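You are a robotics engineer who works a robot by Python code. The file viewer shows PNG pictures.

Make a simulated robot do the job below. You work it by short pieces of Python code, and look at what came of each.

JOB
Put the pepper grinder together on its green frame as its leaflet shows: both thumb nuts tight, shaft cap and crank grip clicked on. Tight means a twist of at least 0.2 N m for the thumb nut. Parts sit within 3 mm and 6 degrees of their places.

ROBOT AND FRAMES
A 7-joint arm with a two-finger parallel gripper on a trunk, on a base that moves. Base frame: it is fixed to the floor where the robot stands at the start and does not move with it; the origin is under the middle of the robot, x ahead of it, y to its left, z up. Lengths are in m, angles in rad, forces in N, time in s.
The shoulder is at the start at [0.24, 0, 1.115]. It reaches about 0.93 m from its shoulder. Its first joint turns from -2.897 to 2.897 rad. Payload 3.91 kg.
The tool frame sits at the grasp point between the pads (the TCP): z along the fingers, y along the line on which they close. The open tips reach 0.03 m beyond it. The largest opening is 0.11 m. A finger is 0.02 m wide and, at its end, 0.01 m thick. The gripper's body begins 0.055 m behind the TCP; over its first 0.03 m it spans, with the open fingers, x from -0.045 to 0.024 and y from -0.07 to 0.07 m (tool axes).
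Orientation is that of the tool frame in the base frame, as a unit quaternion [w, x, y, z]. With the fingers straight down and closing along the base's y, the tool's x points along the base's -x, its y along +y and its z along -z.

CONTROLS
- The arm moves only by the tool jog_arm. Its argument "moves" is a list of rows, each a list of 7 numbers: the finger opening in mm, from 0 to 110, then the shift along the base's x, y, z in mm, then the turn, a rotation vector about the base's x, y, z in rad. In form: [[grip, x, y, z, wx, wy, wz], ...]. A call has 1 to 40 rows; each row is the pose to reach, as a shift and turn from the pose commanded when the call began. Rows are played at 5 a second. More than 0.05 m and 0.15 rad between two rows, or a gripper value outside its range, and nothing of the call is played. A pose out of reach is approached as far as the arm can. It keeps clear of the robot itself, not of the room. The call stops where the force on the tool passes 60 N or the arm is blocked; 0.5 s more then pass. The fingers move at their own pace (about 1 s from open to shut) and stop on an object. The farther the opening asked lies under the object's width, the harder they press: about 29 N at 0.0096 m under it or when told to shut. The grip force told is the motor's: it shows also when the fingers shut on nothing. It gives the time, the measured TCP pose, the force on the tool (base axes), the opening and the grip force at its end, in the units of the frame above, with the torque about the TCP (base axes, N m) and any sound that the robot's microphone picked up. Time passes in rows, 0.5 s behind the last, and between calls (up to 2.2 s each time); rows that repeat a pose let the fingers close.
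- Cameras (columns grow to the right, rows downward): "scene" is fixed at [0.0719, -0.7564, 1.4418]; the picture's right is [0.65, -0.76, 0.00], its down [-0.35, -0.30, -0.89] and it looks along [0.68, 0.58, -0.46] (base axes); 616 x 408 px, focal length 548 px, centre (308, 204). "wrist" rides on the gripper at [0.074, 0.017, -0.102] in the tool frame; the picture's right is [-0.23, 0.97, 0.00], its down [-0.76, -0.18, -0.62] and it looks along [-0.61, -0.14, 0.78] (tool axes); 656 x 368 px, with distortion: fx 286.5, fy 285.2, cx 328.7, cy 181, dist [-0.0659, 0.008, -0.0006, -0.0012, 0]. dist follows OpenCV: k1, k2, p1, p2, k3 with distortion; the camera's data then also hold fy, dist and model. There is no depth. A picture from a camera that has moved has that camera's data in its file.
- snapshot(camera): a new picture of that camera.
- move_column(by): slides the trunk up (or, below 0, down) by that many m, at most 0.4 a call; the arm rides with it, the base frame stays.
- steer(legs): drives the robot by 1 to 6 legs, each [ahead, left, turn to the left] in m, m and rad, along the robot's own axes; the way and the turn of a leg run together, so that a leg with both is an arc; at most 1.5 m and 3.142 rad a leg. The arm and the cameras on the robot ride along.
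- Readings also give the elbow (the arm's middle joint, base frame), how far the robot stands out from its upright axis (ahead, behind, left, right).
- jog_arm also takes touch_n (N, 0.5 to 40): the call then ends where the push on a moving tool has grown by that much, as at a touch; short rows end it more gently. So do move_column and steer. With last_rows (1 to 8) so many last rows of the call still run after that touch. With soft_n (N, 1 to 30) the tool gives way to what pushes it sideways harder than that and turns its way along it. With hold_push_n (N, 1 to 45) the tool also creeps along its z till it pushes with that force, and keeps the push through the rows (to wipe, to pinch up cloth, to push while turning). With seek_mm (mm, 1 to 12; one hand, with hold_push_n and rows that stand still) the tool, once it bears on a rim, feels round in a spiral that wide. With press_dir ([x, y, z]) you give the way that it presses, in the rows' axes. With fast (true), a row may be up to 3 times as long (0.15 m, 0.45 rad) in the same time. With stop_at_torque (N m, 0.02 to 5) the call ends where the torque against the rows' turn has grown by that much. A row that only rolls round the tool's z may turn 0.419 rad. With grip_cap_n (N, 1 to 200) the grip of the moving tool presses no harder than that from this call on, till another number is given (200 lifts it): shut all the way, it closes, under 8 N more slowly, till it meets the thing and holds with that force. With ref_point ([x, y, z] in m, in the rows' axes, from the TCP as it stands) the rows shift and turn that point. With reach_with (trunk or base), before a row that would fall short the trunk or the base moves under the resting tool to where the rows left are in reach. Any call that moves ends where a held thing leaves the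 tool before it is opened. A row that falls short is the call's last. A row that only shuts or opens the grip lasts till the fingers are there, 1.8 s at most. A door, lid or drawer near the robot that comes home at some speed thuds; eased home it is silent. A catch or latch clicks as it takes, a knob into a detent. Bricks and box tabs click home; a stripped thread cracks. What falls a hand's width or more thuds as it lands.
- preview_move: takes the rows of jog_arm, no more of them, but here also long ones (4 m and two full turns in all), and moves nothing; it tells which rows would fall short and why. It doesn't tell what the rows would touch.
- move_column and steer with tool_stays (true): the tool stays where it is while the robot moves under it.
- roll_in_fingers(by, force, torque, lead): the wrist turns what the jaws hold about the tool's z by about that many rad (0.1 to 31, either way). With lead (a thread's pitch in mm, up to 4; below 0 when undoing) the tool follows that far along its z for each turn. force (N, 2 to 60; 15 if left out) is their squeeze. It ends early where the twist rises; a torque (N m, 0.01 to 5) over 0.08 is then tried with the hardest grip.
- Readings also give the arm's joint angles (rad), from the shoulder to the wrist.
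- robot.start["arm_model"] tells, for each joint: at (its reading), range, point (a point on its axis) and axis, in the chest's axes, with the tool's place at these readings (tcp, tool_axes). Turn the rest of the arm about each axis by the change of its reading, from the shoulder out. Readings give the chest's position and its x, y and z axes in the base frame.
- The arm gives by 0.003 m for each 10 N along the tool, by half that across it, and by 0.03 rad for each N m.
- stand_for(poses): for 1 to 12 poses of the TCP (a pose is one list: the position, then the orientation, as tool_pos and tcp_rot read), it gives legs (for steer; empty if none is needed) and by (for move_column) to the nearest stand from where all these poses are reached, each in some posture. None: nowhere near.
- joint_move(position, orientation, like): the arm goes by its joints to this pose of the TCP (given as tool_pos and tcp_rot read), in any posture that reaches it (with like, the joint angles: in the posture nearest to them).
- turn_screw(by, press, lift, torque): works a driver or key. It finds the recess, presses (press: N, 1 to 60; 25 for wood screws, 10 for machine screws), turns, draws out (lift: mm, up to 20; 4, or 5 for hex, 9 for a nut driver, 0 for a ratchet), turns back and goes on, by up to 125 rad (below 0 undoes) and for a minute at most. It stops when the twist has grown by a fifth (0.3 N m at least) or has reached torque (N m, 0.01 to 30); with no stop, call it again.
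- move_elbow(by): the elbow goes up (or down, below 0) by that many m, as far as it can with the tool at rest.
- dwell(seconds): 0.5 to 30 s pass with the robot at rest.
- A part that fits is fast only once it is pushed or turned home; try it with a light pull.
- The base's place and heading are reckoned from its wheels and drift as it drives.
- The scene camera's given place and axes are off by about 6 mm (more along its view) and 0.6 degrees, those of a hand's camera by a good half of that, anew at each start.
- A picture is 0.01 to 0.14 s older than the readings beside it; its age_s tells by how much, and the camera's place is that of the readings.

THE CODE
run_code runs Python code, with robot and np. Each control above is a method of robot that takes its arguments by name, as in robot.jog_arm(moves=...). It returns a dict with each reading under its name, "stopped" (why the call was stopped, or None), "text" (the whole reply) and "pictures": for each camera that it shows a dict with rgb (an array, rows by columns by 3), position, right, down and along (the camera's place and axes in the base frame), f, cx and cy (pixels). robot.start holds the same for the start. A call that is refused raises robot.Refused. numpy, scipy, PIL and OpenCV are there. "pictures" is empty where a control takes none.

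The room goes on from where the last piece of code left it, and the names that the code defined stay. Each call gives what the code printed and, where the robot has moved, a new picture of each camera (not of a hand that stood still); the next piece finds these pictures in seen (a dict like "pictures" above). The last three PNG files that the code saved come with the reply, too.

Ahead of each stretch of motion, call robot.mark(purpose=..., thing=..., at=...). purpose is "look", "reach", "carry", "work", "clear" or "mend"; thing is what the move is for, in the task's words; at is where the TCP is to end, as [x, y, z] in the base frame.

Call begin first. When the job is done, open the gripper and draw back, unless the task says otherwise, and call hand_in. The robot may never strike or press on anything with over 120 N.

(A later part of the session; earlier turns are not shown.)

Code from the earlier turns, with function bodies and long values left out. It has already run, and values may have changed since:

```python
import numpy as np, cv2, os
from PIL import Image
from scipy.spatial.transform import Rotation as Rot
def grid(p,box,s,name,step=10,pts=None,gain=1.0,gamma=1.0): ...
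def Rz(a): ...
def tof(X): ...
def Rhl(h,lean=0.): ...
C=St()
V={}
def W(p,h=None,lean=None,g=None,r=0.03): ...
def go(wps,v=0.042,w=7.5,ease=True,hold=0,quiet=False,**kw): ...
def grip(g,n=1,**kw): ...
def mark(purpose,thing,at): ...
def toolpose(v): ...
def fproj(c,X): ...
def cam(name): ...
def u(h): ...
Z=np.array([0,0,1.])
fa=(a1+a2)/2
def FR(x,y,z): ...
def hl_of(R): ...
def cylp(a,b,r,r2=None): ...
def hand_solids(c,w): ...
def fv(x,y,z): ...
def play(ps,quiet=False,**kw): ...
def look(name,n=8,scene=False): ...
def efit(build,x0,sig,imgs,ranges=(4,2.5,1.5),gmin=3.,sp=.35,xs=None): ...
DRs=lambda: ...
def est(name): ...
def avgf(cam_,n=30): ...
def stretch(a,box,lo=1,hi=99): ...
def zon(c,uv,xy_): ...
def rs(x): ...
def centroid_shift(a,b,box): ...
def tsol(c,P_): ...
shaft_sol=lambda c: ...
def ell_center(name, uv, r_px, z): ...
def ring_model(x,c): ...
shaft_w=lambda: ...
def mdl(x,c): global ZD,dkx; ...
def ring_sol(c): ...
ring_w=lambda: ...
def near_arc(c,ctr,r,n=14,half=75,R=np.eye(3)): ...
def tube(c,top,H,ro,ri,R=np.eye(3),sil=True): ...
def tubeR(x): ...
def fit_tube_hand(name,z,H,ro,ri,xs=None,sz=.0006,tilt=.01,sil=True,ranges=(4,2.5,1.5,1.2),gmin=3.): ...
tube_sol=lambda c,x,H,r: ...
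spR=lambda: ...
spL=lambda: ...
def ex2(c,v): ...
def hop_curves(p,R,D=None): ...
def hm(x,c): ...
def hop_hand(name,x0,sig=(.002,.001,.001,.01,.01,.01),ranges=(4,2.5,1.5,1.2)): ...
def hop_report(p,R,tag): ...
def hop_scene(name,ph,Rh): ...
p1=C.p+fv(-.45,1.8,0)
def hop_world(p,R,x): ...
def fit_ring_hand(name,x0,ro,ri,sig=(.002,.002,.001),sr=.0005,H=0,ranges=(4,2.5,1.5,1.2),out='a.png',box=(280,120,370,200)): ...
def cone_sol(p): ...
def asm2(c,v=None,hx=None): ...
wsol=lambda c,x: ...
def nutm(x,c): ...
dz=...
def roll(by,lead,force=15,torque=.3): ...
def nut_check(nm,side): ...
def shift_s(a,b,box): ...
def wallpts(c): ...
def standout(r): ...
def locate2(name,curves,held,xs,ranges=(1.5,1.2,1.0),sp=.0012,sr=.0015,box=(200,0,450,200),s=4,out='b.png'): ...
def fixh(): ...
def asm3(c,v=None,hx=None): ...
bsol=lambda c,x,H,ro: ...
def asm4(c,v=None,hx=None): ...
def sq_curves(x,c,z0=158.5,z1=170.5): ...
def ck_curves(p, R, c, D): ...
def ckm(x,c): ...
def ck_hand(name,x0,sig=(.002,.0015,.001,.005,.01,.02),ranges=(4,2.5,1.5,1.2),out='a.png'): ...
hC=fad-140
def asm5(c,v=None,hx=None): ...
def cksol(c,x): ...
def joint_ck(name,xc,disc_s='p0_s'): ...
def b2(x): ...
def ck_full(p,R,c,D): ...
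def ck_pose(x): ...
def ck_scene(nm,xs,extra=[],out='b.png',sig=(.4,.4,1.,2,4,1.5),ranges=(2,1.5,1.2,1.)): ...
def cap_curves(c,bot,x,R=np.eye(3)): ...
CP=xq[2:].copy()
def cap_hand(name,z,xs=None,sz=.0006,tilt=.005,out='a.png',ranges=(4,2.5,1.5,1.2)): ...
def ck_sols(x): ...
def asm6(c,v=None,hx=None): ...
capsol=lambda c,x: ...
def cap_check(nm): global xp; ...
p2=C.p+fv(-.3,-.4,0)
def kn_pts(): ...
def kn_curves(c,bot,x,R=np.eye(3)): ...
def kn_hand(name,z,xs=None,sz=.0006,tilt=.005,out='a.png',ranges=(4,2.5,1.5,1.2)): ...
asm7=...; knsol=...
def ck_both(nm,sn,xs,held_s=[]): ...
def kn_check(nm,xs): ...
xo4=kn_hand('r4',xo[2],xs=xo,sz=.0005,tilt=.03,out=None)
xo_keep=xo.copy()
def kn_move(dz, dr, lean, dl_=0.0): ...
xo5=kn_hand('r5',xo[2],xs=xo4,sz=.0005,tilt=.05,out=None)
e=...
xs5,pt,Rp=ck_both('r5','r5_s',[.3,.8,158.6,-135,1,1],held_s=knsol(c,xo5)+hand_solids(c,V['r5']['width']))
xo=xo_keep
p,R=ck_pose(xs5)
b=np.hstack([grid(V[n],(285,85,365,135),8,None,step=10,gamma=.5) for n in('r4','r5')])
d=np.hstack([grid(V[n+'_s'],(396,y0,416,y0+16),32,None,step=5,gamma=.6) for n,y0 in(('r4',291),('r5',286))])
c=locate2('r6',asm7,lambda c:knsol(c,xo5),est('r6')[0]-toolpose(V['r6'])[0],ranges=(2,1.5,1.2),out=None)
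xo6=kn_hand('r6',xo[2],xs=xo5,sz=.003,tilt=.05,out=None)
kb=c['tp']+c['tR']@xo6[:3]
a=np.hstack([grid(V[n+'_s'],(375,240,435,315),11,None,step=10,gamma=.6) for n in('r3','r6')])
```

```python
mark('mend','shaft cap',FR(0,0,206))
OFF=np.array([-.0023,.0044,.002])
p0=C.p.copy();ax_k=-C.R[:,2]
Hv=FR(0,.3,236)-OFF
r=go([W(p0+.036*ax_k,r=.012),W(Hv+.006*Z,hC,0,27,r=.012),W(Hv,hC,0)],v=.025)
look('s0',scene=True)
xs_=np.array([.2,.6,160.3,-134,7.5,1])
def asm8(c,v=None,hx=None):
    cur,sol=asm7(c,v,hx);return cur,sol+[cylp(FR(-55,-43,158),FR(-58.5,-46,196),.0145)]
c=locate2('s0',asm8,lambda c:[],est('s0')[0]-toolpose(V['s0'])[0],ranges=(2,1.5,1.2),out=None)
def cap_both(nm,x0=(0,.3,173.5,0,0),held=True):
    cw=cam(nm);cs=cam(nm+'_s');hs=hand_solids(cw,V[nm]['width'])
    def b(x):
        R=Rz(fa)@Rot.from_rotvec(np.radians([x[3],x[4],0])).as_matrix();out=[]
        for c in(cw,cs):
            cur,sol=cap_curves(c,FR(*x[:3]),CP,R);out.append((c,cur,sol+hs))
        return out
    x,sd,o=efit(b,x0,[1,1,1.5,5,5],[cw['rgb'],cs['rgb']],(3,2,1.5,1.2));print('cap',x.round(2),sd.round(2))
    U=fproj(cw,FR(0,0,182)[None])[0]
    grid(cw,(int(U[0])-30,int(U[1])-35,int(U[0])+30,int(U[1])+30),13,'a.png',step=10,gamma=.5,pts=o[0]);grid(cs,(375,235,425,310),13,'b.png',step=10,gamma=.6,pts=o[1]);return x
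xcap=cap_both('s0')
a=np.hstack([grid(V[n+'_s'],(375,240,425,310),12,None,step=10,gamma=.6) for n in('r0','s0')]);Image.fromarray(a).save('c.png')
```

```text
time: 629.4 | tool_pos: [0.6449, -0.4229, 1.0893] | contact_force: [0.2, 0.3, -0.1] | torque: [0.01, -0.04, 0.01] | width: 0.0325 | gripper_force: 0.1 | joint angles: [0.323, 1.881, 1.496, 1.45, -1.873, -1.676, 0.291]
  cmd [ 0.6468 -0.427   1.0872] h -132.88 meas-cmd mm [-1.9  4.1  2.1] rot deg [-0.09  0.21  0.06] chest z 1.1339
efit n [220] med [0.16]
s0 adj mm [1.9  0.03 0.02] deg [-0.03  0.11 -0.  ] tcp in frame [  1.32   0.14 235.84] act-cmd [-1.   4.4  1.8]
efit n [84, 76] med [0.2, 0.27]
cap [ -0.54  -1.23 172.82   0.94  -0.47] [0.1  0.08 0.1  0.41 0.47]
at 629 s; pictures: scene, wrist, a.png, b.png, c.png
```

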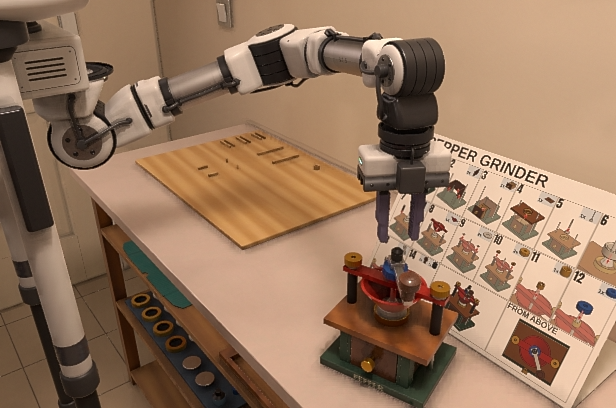

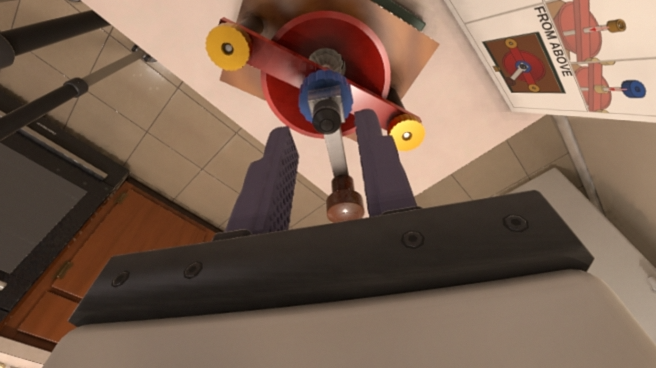

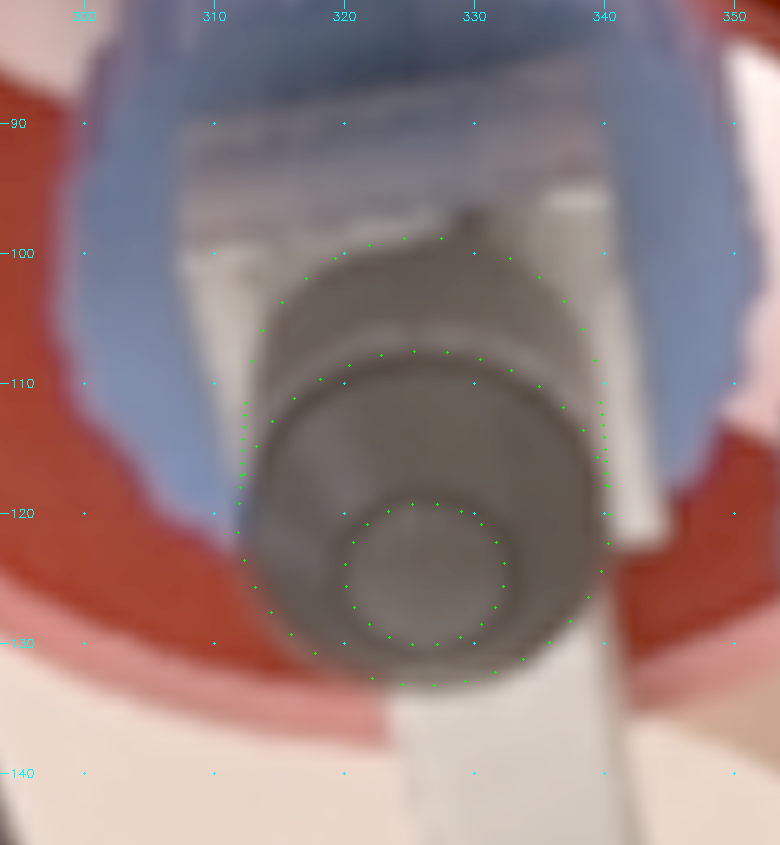

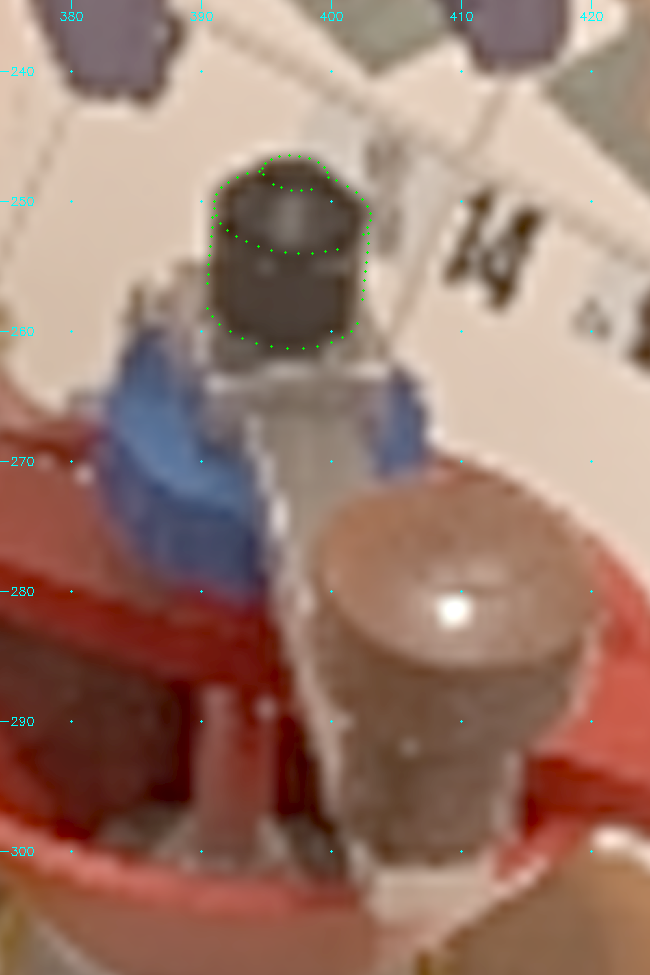

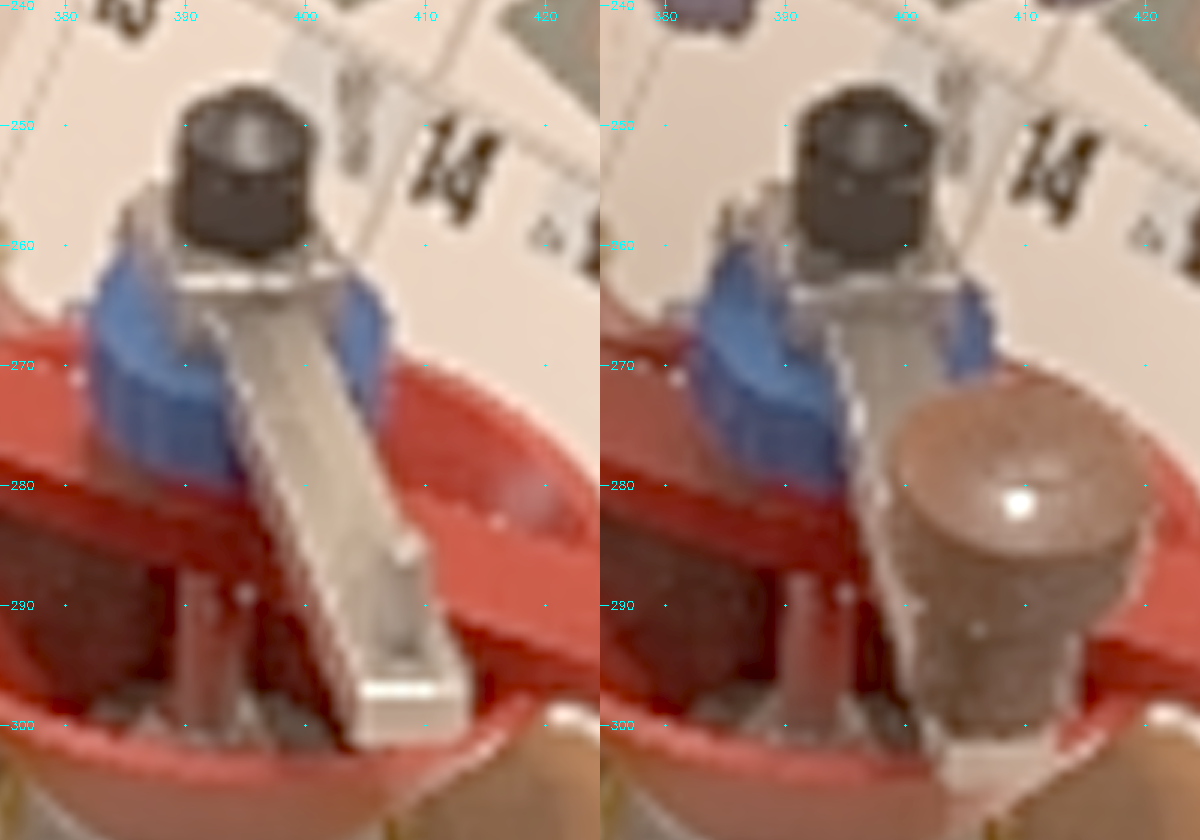

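```python
c=cam('s0');G=FR(xcap[0],xcap[1],xcap[2]+33.2);Gc=C.p+(G-c['tp'])
r=go(W(Gc,g=25),v=.015,quiet=True)
look('s1');x=cap_hand('s1',.0332,tilt=.02,out=None)
assert np.linalg.norm(x[:2])<.003
pc=C.p+cam('s1')['tR']@np.r_[x[:2]*.7,0]
r=play([(pc,C.R,25,C.h,C.lean),(pc,C.R,0,C.h,C.lean),(pc,C.R,0,C.h,C.lean)])
look('s2',scene=True);xp=cap_hand('s2',x[2],tilt=.02,out=None)
pn=C.p.copy()
r=go(W(pn+.004*Z),v=.001,ease=False,touch_n=4,hold=3)
look('s3',scene=True)
for nm in('s2','s3'): c=locate2(nm,asm8,lambda c:capsol(c,xp),est(nm)[0]-toolpose(V[nm])[0],ranges=(2,1.5,1.2),out=None)
a=np.hstack([grid(V[n+'_s'],(375,240,425,310),12,None,step=10,gamma=.6) for n in('s2','s3')]);Image.fromarray(a).save('c.png')
a=np.hstack([grid(V[n],(290,50,365,170),8,None,step=10,gamma=.6) for n in('s2','s3')]);Image.fromarray(a).save('a.png')
```

```text
efit n [72] med [0.19]
s1 bottom [ 0.    0.51 32.86] tilt [ 0.83 -1.66] sd [0.3  0.09 0.38]
time: 632.0 | tool_pos: [0.6431, -0.4248, 1.0594] | contact_force: [0.8, -0.6, -0.5] | mean force: [-0.11, 0.05, 0.09] | torque: [0.06, 0.02, -0.01] | width: 0.0159 | gripper_force: 29.0 | joint angles: [0.321, 1.836, 1.518, 1.482, -1.833, -1.642, 0.274]
  cmd [ 0.6454 -0.4289  1.0574] h -132.88 meas-cmd mm [-2.3  4.1  2. ] rot deg [-0.05  0.11  0.16] chest z 1.1339
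efit n [48] med [0.22]
s2 bottom [ 0.27  0.04 32.64] tilt [-0.05 -1.48] sd [0.37 0.15 0.5 ]
time: 633.6 | tool_pos: [0.6435, -0.4257, 1.0626] | contact_force: [1.3, 0.2, -0.7] | mean force: [1.03, -0.16, -0.28] | torque: [0.01, -0.06, -0.01] | width: 0.0155 | gripper_force: 29.3 | joint angles: [0.323, 1.84, 1.515, 1.482, -1.833, -1.646, 0.272]
  cmd [ 0.6454 -0.4289  1.0614] h -132.88 meas-cmd mm [-1.9  3.2  1.2] rot deg [-0.11 -0.05  0.16] chest z 1.1339
efit n [224] med [0.21]
s2 adj mm [1.45 0.08 0.57] deg [-0.08  0.12 -0.04] tcp in frame [ -0.98  -0.98 206.16] act-cmd [-1.7  4.8  2. ]
efit n [224] med [0.18]
s3 adj mm [ 0.04  0.47 -2.11] deg [-0.02  0.08 -0.01] tcp in frame [ -1.57  -0.7  208.89] act-cmd [-2.3  5.   0.7]
at 634 s; pictures: scene, wrist, c.png, a.png
```

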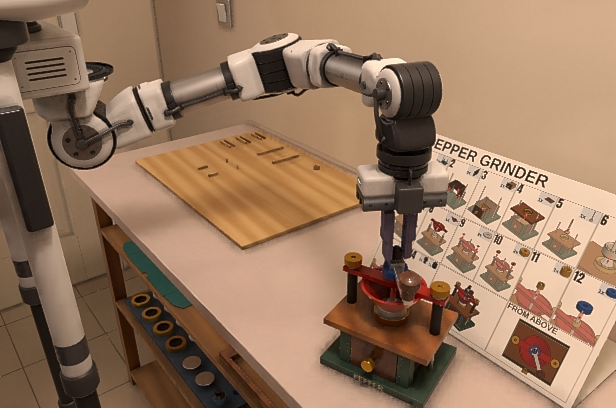

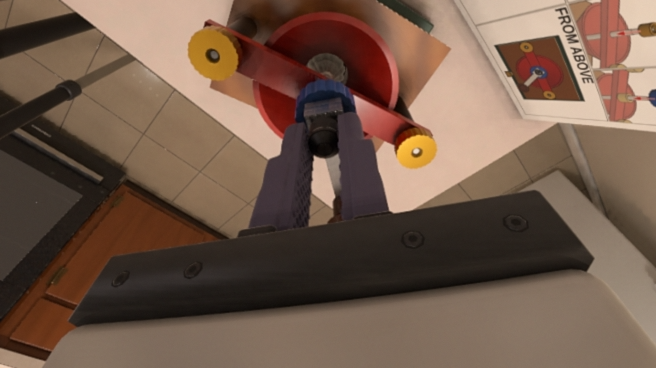

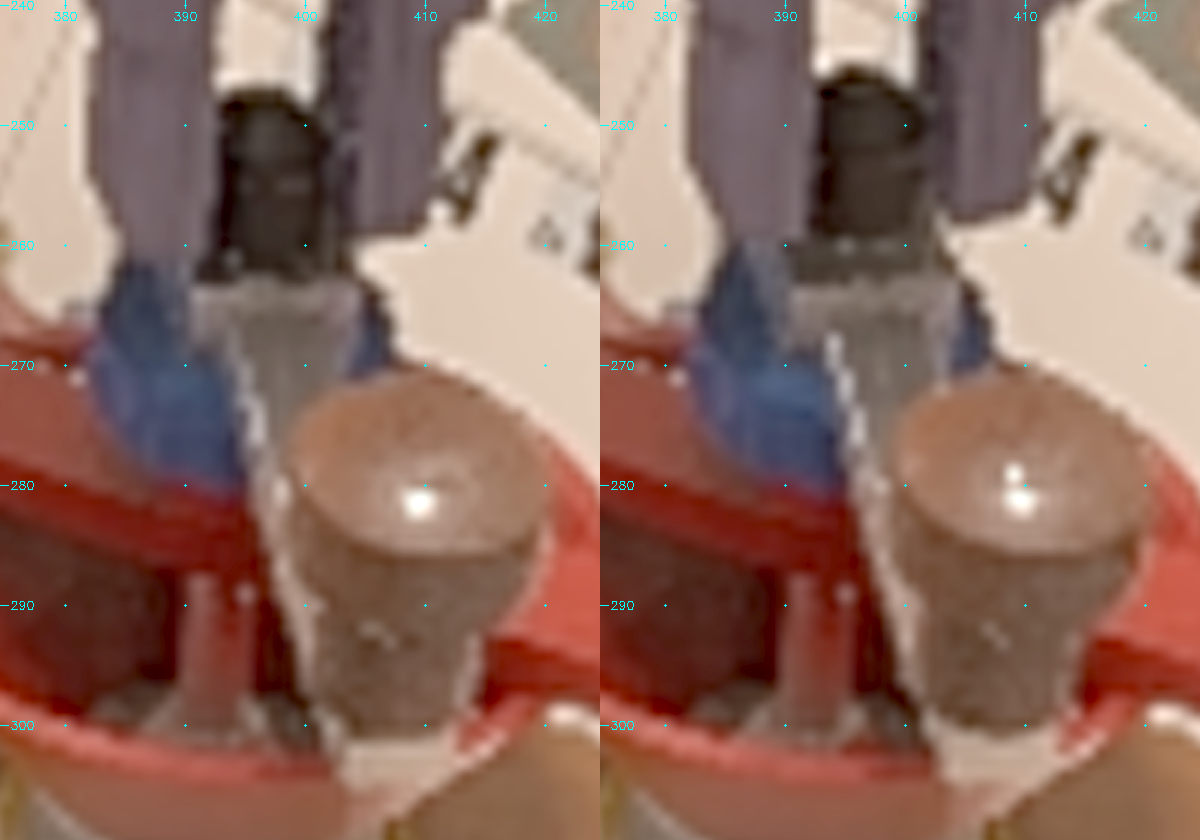

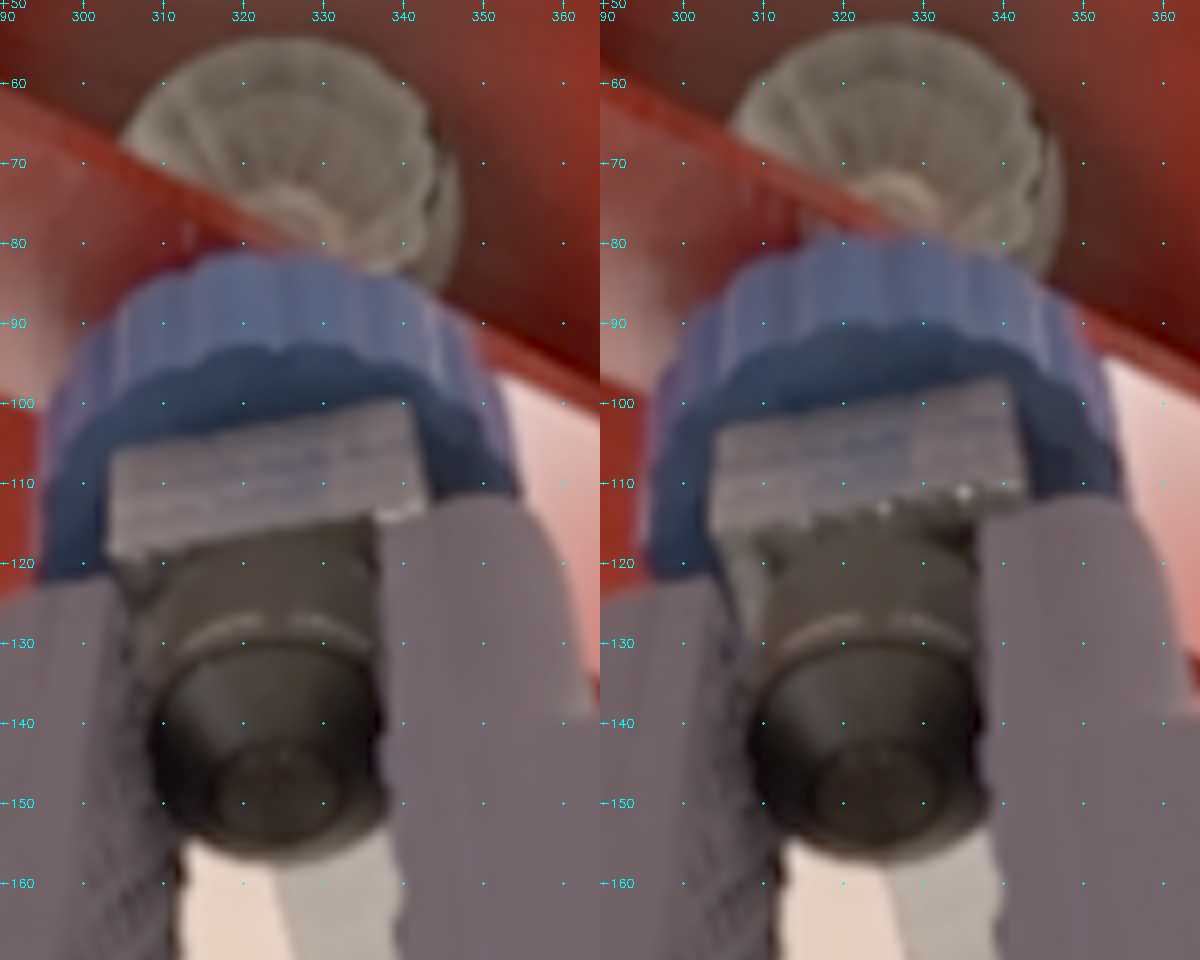

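```python
mark('mend','shaft cap',FR(0,0,205))
p0=C.p.copy()
r=go(W(p0+.0055*Z),v=.004,ease=False,quiet=True)
look('s4',scene=True)
c=locate2('s4',asm8,lambda c:capsol(c,xp),est('s4')[0]-toolpose(V['s4'])[0],ranges=(2,1.5,1.2),out=None)
cb=tof(c['tp']+c['tR']@np.array([-.0002,0,.0331]));print('cap bottom',cb)
e=np.array([-.6,-.9])-cb[:2];print(e);assert np.linalg.norm(e)<1.6
p1=C.p+fv(e[0]*.7,e[1]*.7,0);dz=(cb[2]-176.5)*1e-3
p2=p1+fv(.7,1.2,0)
r=go([W(p1-.001*Z,r=0),W(p1-dz*Z,r=0),W(p2-(dz+.002)*Z,r=0),W(p2-(dz+.007)*Z)],v=.002,ease=False,touch_n=5)
look('s5',scene=True)
c=locate2('s5',asm8,lambda c:capsol(c,xp),est('s5')[0]-toolpose(V['s5'])[0],ranges=(2,1.5,1.2),out=None)
cb=tof(c['tp']+c['tR']@np.array([-.0002,0,.0331]));print('cap bottom',cb)
a=np.hstack([grid(V[n+'_s'],(375,235,425,310),12,None,step=10,gamma=.6) for n in('s4','s5')]);Image.fromarray(a).save('c.png')
```

```text
efit n [222] med [0.17]
s4 adj mm [ 1.49 -0.85 -0.33] deg [-0.05  0.1  -0.03] tcp in frame [ -2.45  -1.29 214.56] act-cmd [-3.1  4.4  0.9]
cap bottom [ -2.7187  -1.4851 181.4571]
[2.1187 0.5851]
Traceback (most recent call last):
  File "code153", line 7, in <module>
    e=np.array([-.6,-.9])-cb[:2];print(e);assert np.linalg.norm(e)<1.6
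                                                 ^^^^^^^^^^^^^^^^^^^^^
AssertionError
at 634 s; pictures: scene, wrist
```

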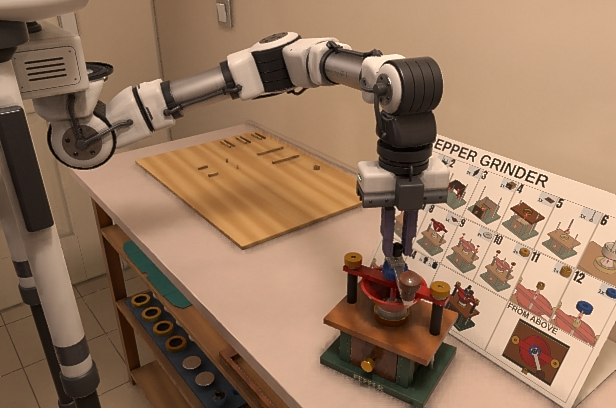

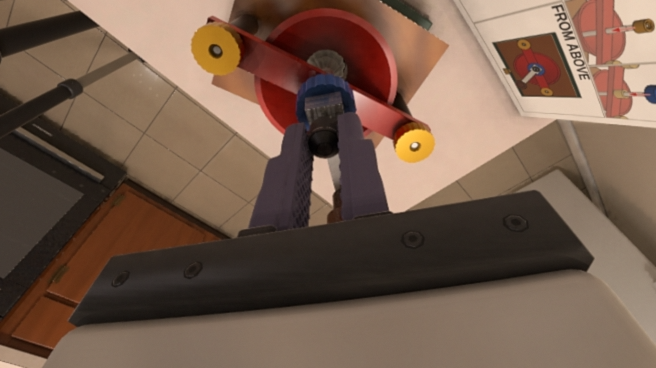

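```python
p1=C.p+fv(1.3,.4,-1.2)
r=go(W(p1),v=.002,ease=False,quiet=True,touch_n=3)
look('s5',scene=True)
c=locate2('s5',asm8,lambda c:capsol(c,xp),est('s5')[0]-toolpose(V['s5'])[0],ranges=(2,1.5,1.2),out=None)
cb=tof(c['tp']+c['tR']@np.array([-.0002,0,.0331]));print('cap bottom',cb)
e=np.array([-.6,-.9])-cb[:2];print(e)
if np.linalg.norm(e)<1.3:
    p1=C.p+fv(e[0]*.5,e[1]*.5,0);dz=(cb[2]-176.5)*1e-3
    p2=p1+fv(.3,1.0,0)
    r=go([W(p1-.0005*Z,r=0),W(p1-dz*Z,r=0),W(p2-(dz+.002)*Z,r=0),W(p2-(dz+.007)*Z)],v=.002,ease=False,touch_n=5)
    look('s6',scene=True)
    c=locate2('s6',asm8,lambda c:capsol(c,xp),est('s6')[0]-toolpose(V['s6'])[0],ranges=(2,1.5,1.2),out=None)
    cb=tof(c['tp']+c['tR']@np.array([-.0002,0,.0331]));print('cap bottom',cb)
    a=np.hstack([grid(V[n+'_s'],(375,235,425,310),12,None,step=10,gamma=.6) for n in('s5','s6')]);Image.fromarray(a).save('c.png')
```

```text
efit n [222] med [0.19]
s5 adj mm [ 0.59 -0.02 -0.82] deg [-0.03  0.04 -0.02] tcp in frame [ -0.59  -1.08 213.78] act-cmd [-2.6  4.2  1.3]
cap bottom [ -0.8828  -1.259  180.6767]
[0.2828 0.359 ]
time: 637.2 | tool_pos: [0.6456, -0.4238, 1.0589] | contact_force: [0.5, -0.3, 0.8] | torque: [0.0, 0.01, 0.01] | width: 0.0155 | gripper_force: 29.6 | joint angles: [0.316, 1.843, 1.522, 1.487, -1.84, -1.637, 0.274] | stopped in row 6: the force on the tool changed by as much as was asked; the commanded pose now lies on the row's line, as far along as the tool got
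  cmd [ 0.6469 -0.4271  1.0569] h -132.88 meas-cmd mm [-1.3  3.3  2. ] rot deg [-0.15  0.06  0.16] chest z 1.1332
efit n [226] med [0.2]
s6 adj mm [ 0.82  0.73 -1.1 ] deg [-0.    0.07 -0.01] tcp in frame [  0.28   0.71 205.94] act-cmd [-2.2  4.9  2.3]
cap bottom [ -0.0073   0.4801 172.8374]
at 637 s; pictures: scene, wrist, c.png
```

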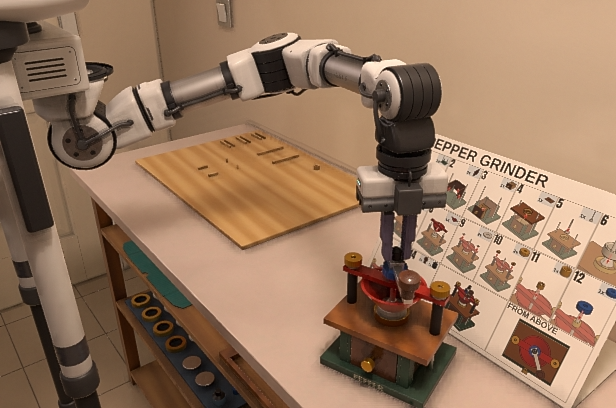

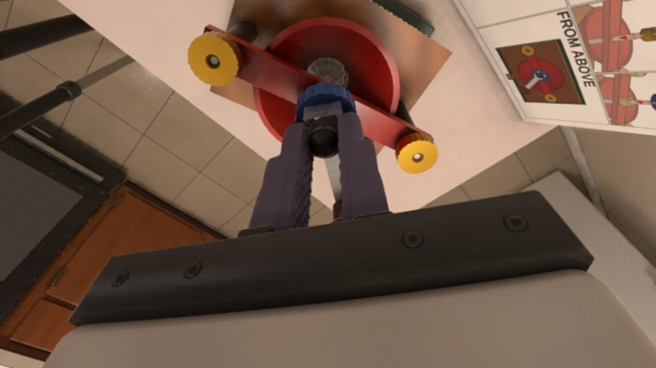

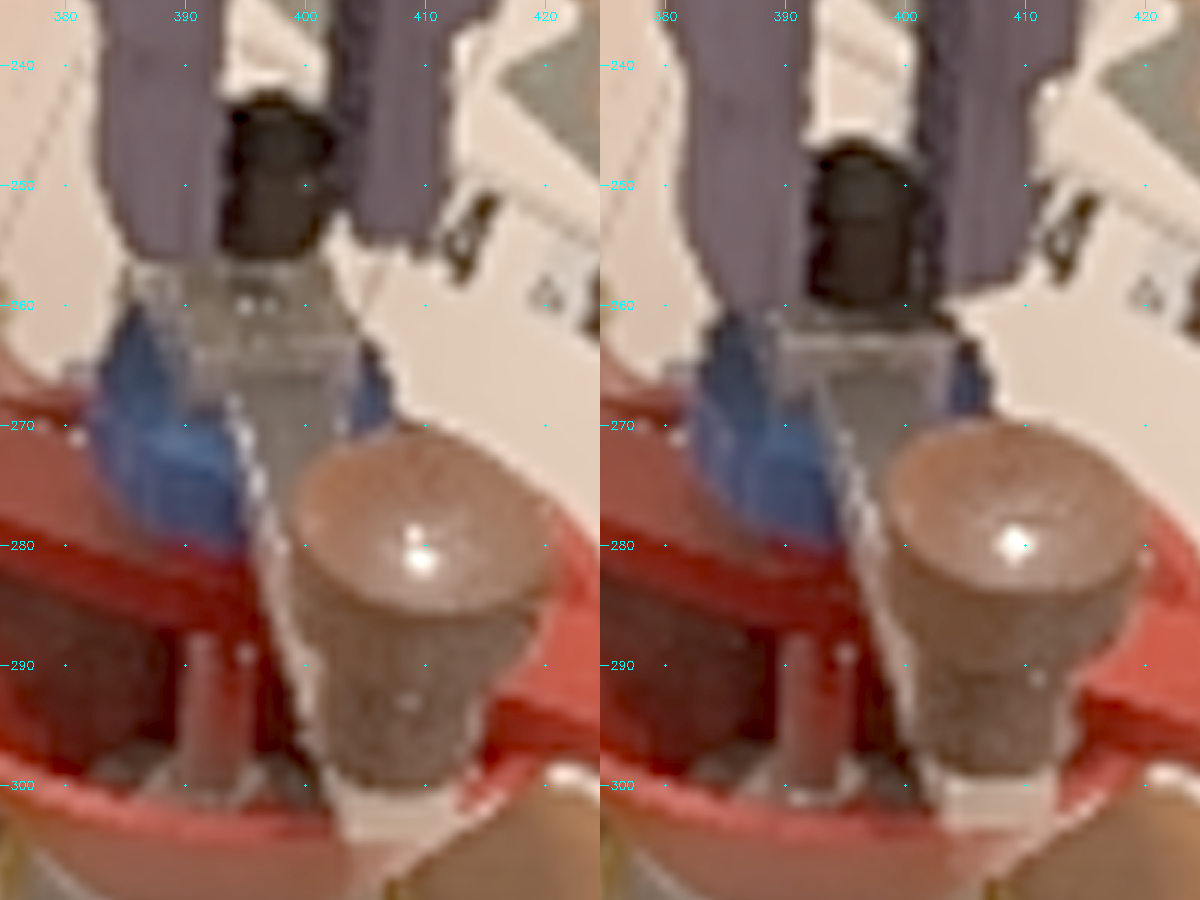

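```python
pn=C.p.copy()
r=go(W(pn-.011*Z),v=.0012,ease=False,touch_n=22)
look('s7',scene=True)
c=locate2('s7',asm8,lambda c:capsol(c,xp),est('s7')[0]-toolpose(V['s7'])[0],ranges=(2,1.5,1.2),out=None)
cb=tof(c['tp']+c['tR']@np.array([-.0002,0,.0331]));print('cap bottom',cb, r.get('heard'))
a=np.hstack([grid(V[n+'_s'],(375,235,425,310),12,None,step=10,gamma=.6) for n in('s6','s7')]);Image.fromarray(a).save('c.png')
```

```text
time: 639.4 | tool_pos: [0.6438, -0.4223, 1.0594] | contact_force: [1.0, 0.2, 20.5] | torque: [-0.04, -0.03, 0.02] | width: 0.016 | gripper_force: 28.8 | joint angles: [0.314, 1.836, 1.52, 1.494, -1.829, -1.63, 0.272] | heard: snap
  cmd [ 0.6469 -0.4271  1.0459] h -132.88 meas-cmd mm [-3.1  4.8 13.5] rot deg [-0.51  0.03  0.16] chest z 1.1341
efit n [223] med [0.19]
s7 adj mm [ 0.58  1.26 -0.81] deg [-0.02  0.06 -0.02] tcp in frame [ -0.15   1.05 204.64] act-cmd [-2.7  5.2 12. ]
cap bottom [ -0.416    0.555  171.5487] snap
at 639 s; pictures: scene, wrist, c.png
```

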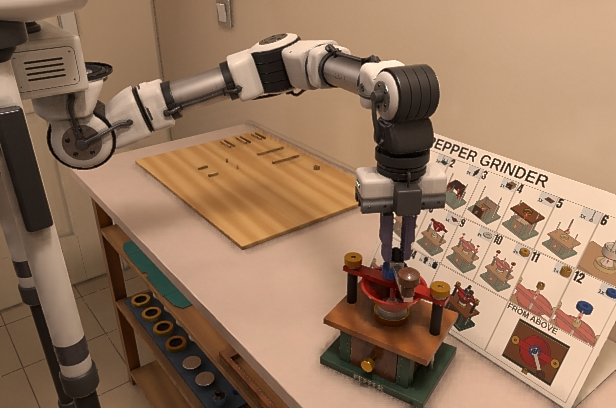

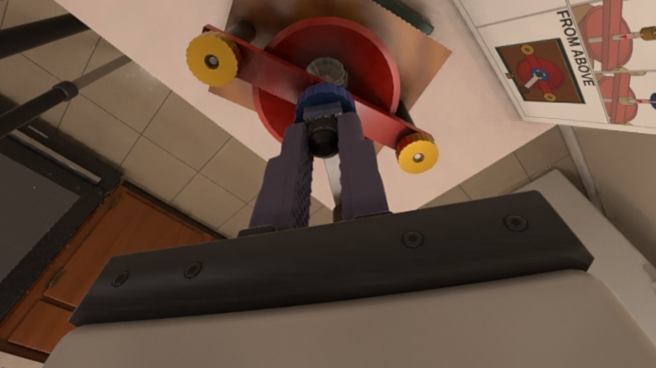

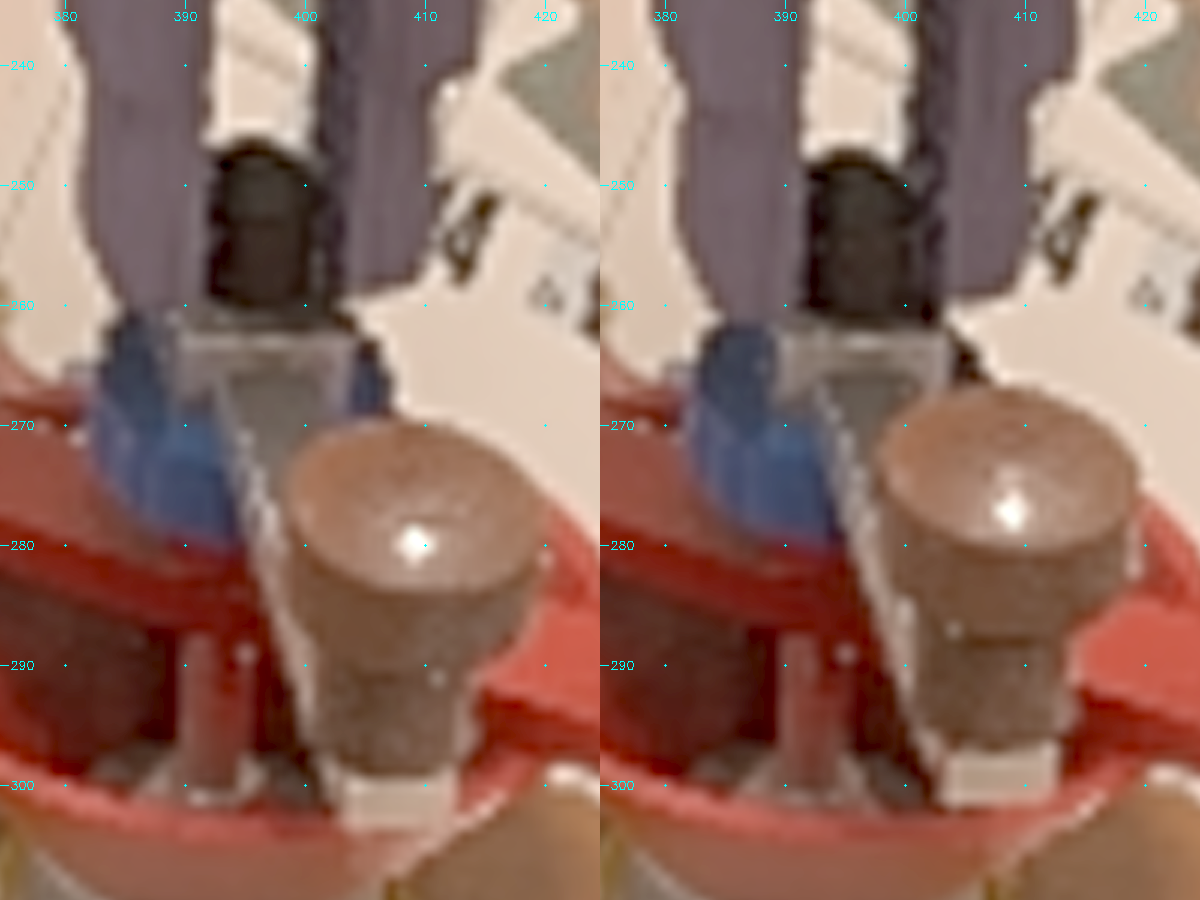

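```python
mark('work','shaft cap',FR(0,0,207))
pz=C.p.copy()
r=go(W(pz+.0092*Z),v=.004,ease=False,quiet=True);print(r.get('heard'))
pn=C.p.copy()
r=go(W(pn+.0037*Z+fv(.6,.1,0)),v=.001,ease=False,touch_n=4,hold=3)
look('s8',scene=True)
c=locate2('s8',asm8,lambda c:capsol(c,xp),est('s8')[0]-toolpose(V['s8'])[0],ranges=(2,1.5,1.2),out=None)
a=np.hstack([grid(V[n+'_s'],(375,235,425,310),12,None,step=10,gamma=.6) for n in('s7','s8')]);Image.fromarray(a).save('c.png')
a=np.hstack([grid(V[n],(290,50,365,170),8,None,step=10,gamma=.6) for n in('s7','s8')]);Image.fromarray(a).save('a.png')
```

```text
None
time: 641.9 | tool_pos: [0.6441, -0.4228, 1.0611] | contact_force: [-1.0, 0.3, -1.9] | mean force: [-1.07, -0.44, -1.79] | torque: [-0.06, 0.06, 0.01] | width: 0.0158 | gripper_force: 28.7 | joint angles: [0.318, 1.838, 1.515, 1.484, -1.834, -1.648, 0.274]
  cmd [ 0.6475 -0.4269  1.0588] h -132.88 meas-cmd mm [-3.4  4.1  2.3] rot deg [-0.05  0.11  0.16] chest z 1.1332
efit n [224] med [0.21]
s8 adj mm [0.98 0.8  0.49] deg [-0.04  0.08 -0.06] tcp in frame [  0.23   0.44 207.1 ] act-cmd [-2.8  4.4  1.5]
at 642 s; pictures: scene, wrist, c.png, a.png
```

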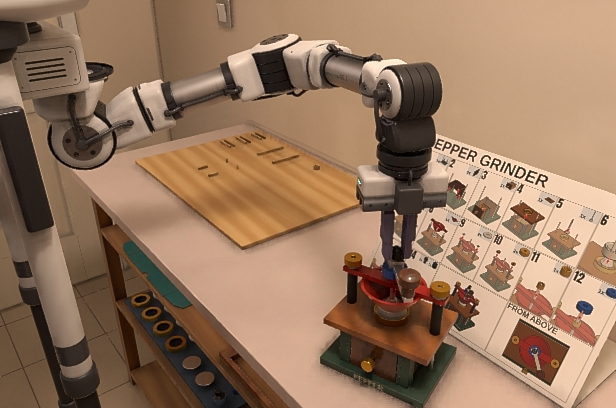

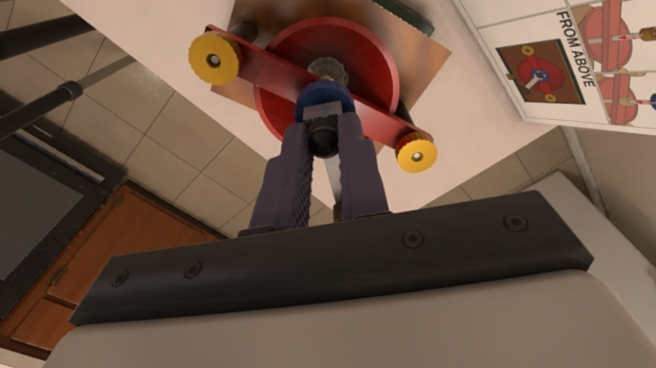

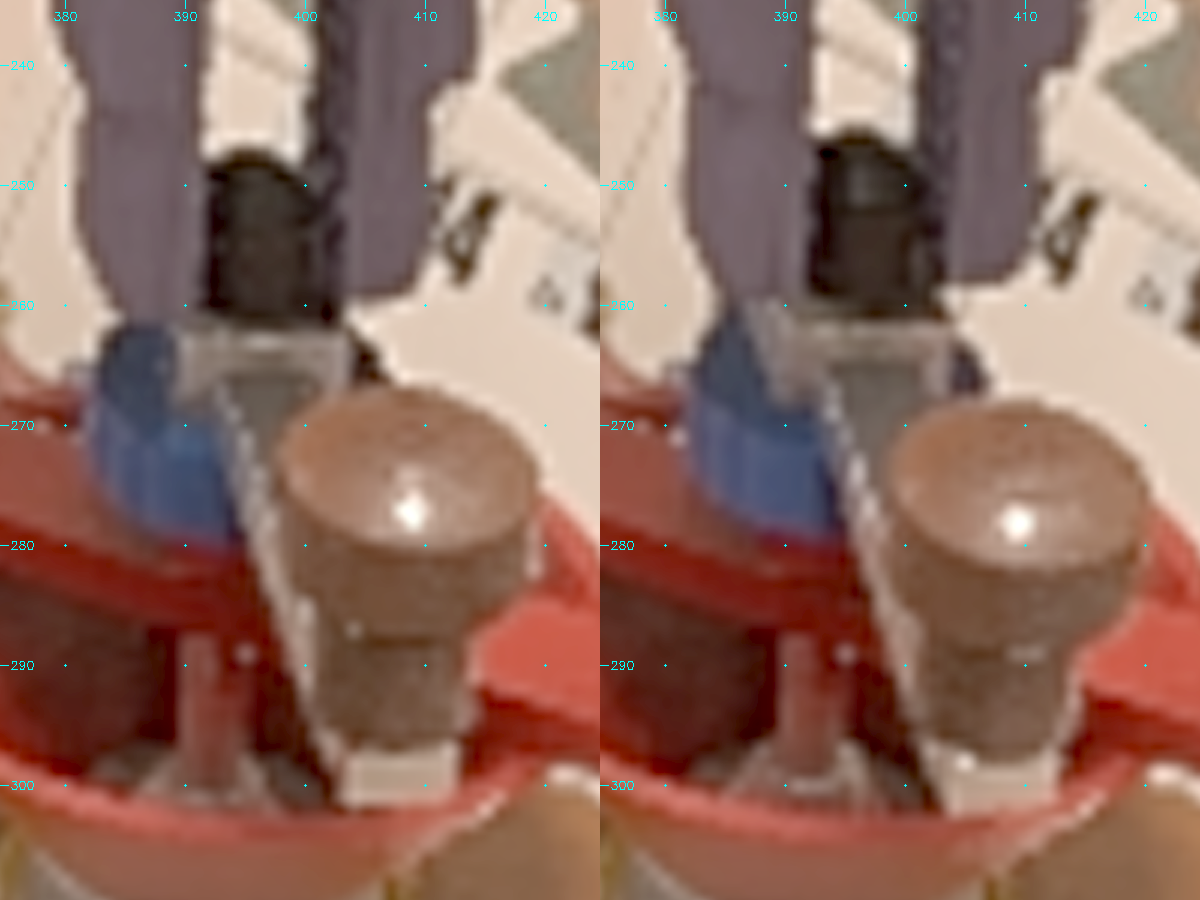

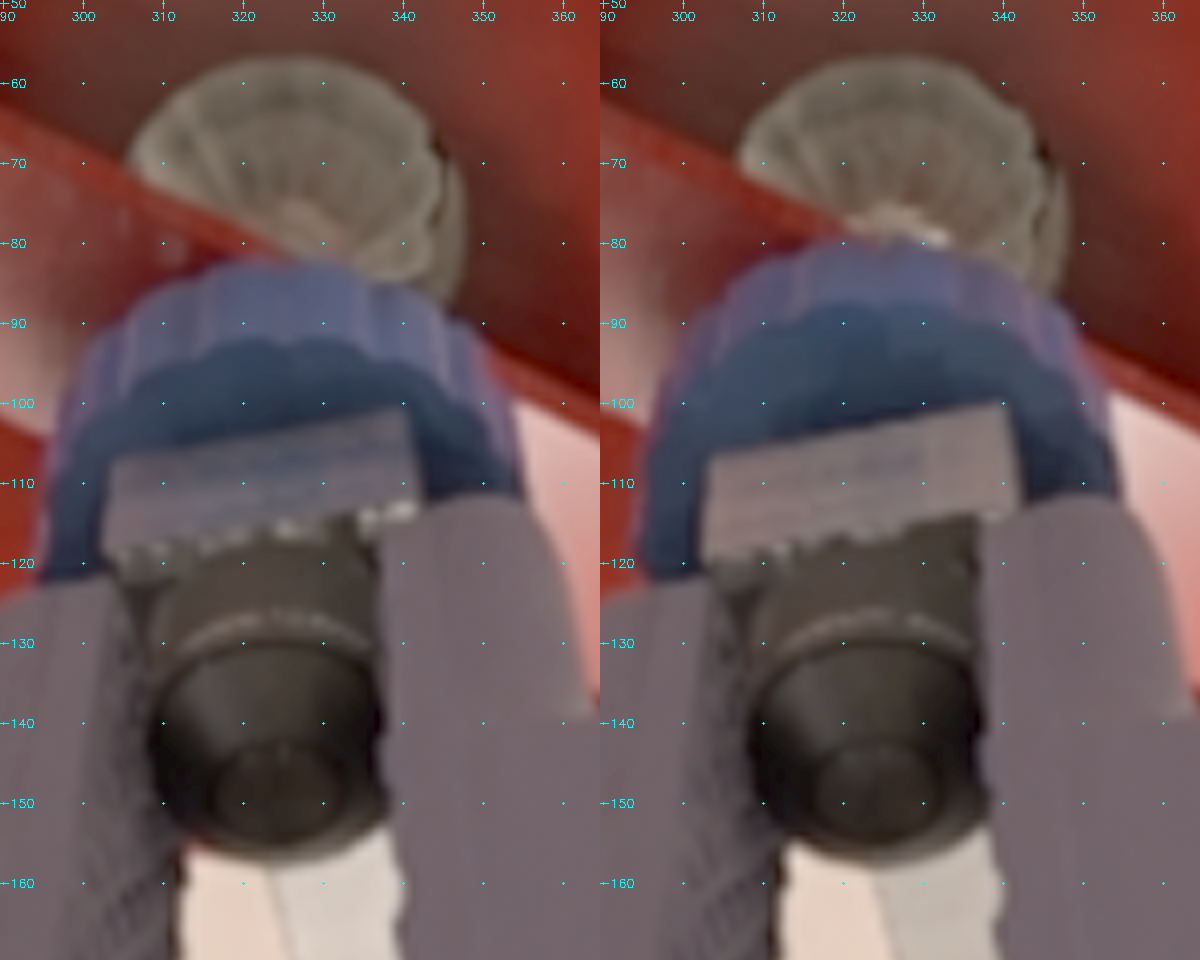

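```python
r=go(W(pn-.0015*Z+fv(.1,.1,0)),v=.003,ease=False)
mark('clear','shaft cap',FR(0,0,250))
r=play([(C.p,C.R,28,C.h,C.lean)]*2,quiet=True);print(r.get('heard'))
r=go(W(C.p+.042*Z,g=42),v=.025)
look('t0',scene=True)
c=locate2('t0',asm8,lambda c:[],est('t0')[0]-toolpose(V['t0'])[0],ranges=(2,1.5,1.2),out=None)
xcap=cap_both('t0',(0,.3,171.8,0,0))
_=grid(V['t0'],(280,40,385,225),6,'c.png',step=20,gamma=.6)
```

```text
time: 642.5 | tool_pos: [0.6444, -0.424, 1.0578] | contact_force: [-1.4, 0.7, 4.4] | torque: [-0.02, 0.04, 0.02] | width: 0.0158 | gripper_force: 29.2 | joint angles: [0.318, 1.833, 1.517, 1.485, -1.829, -1.644, 0.272]
  cmd [ 0.647  -0.427   1.0536] h -132.88 meas-cmd mm [-2.6  3.   4.2] rot deg [-0.05  0.11  0.16] chest z 1.1334
None
time: 645.8 | tool_pos: [0.6439, -0.4235, 1.0989] | contact_force: [0.0, -0.8, 0.3] | torque: [0.02, -0.02, -0.02] | width: 0.0419 | gripper_force: 0.0 | joint angles: [0.332, 1.871, 1.463, 1.435, -1.859, -1.714, 0.291]
  cmd [ 0.647  -0.427   1.0956] h -132.88 meas-cmd mm [-3.1  3.5  3.3] rot deg [-0.05  0.11  0.16] chest z 1.1333
efit n [200] med [0.13]
t0 adj mm [0.63 0.08 0.19] deg [0.04 0.06 0.05] tcp in frame [  0.68  -0.2  245.23] act-cmd [-1.8  3.9  2.8]
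efit n [84, 75] med [0.15, 0.37]
cap [  0.02  -0.01 171.95   0.05   0.48] [0.1  0.08 0.11 0.4  0.45]
at 646 s; pictures: scene, wrist, a.png, b.png, c.png
```

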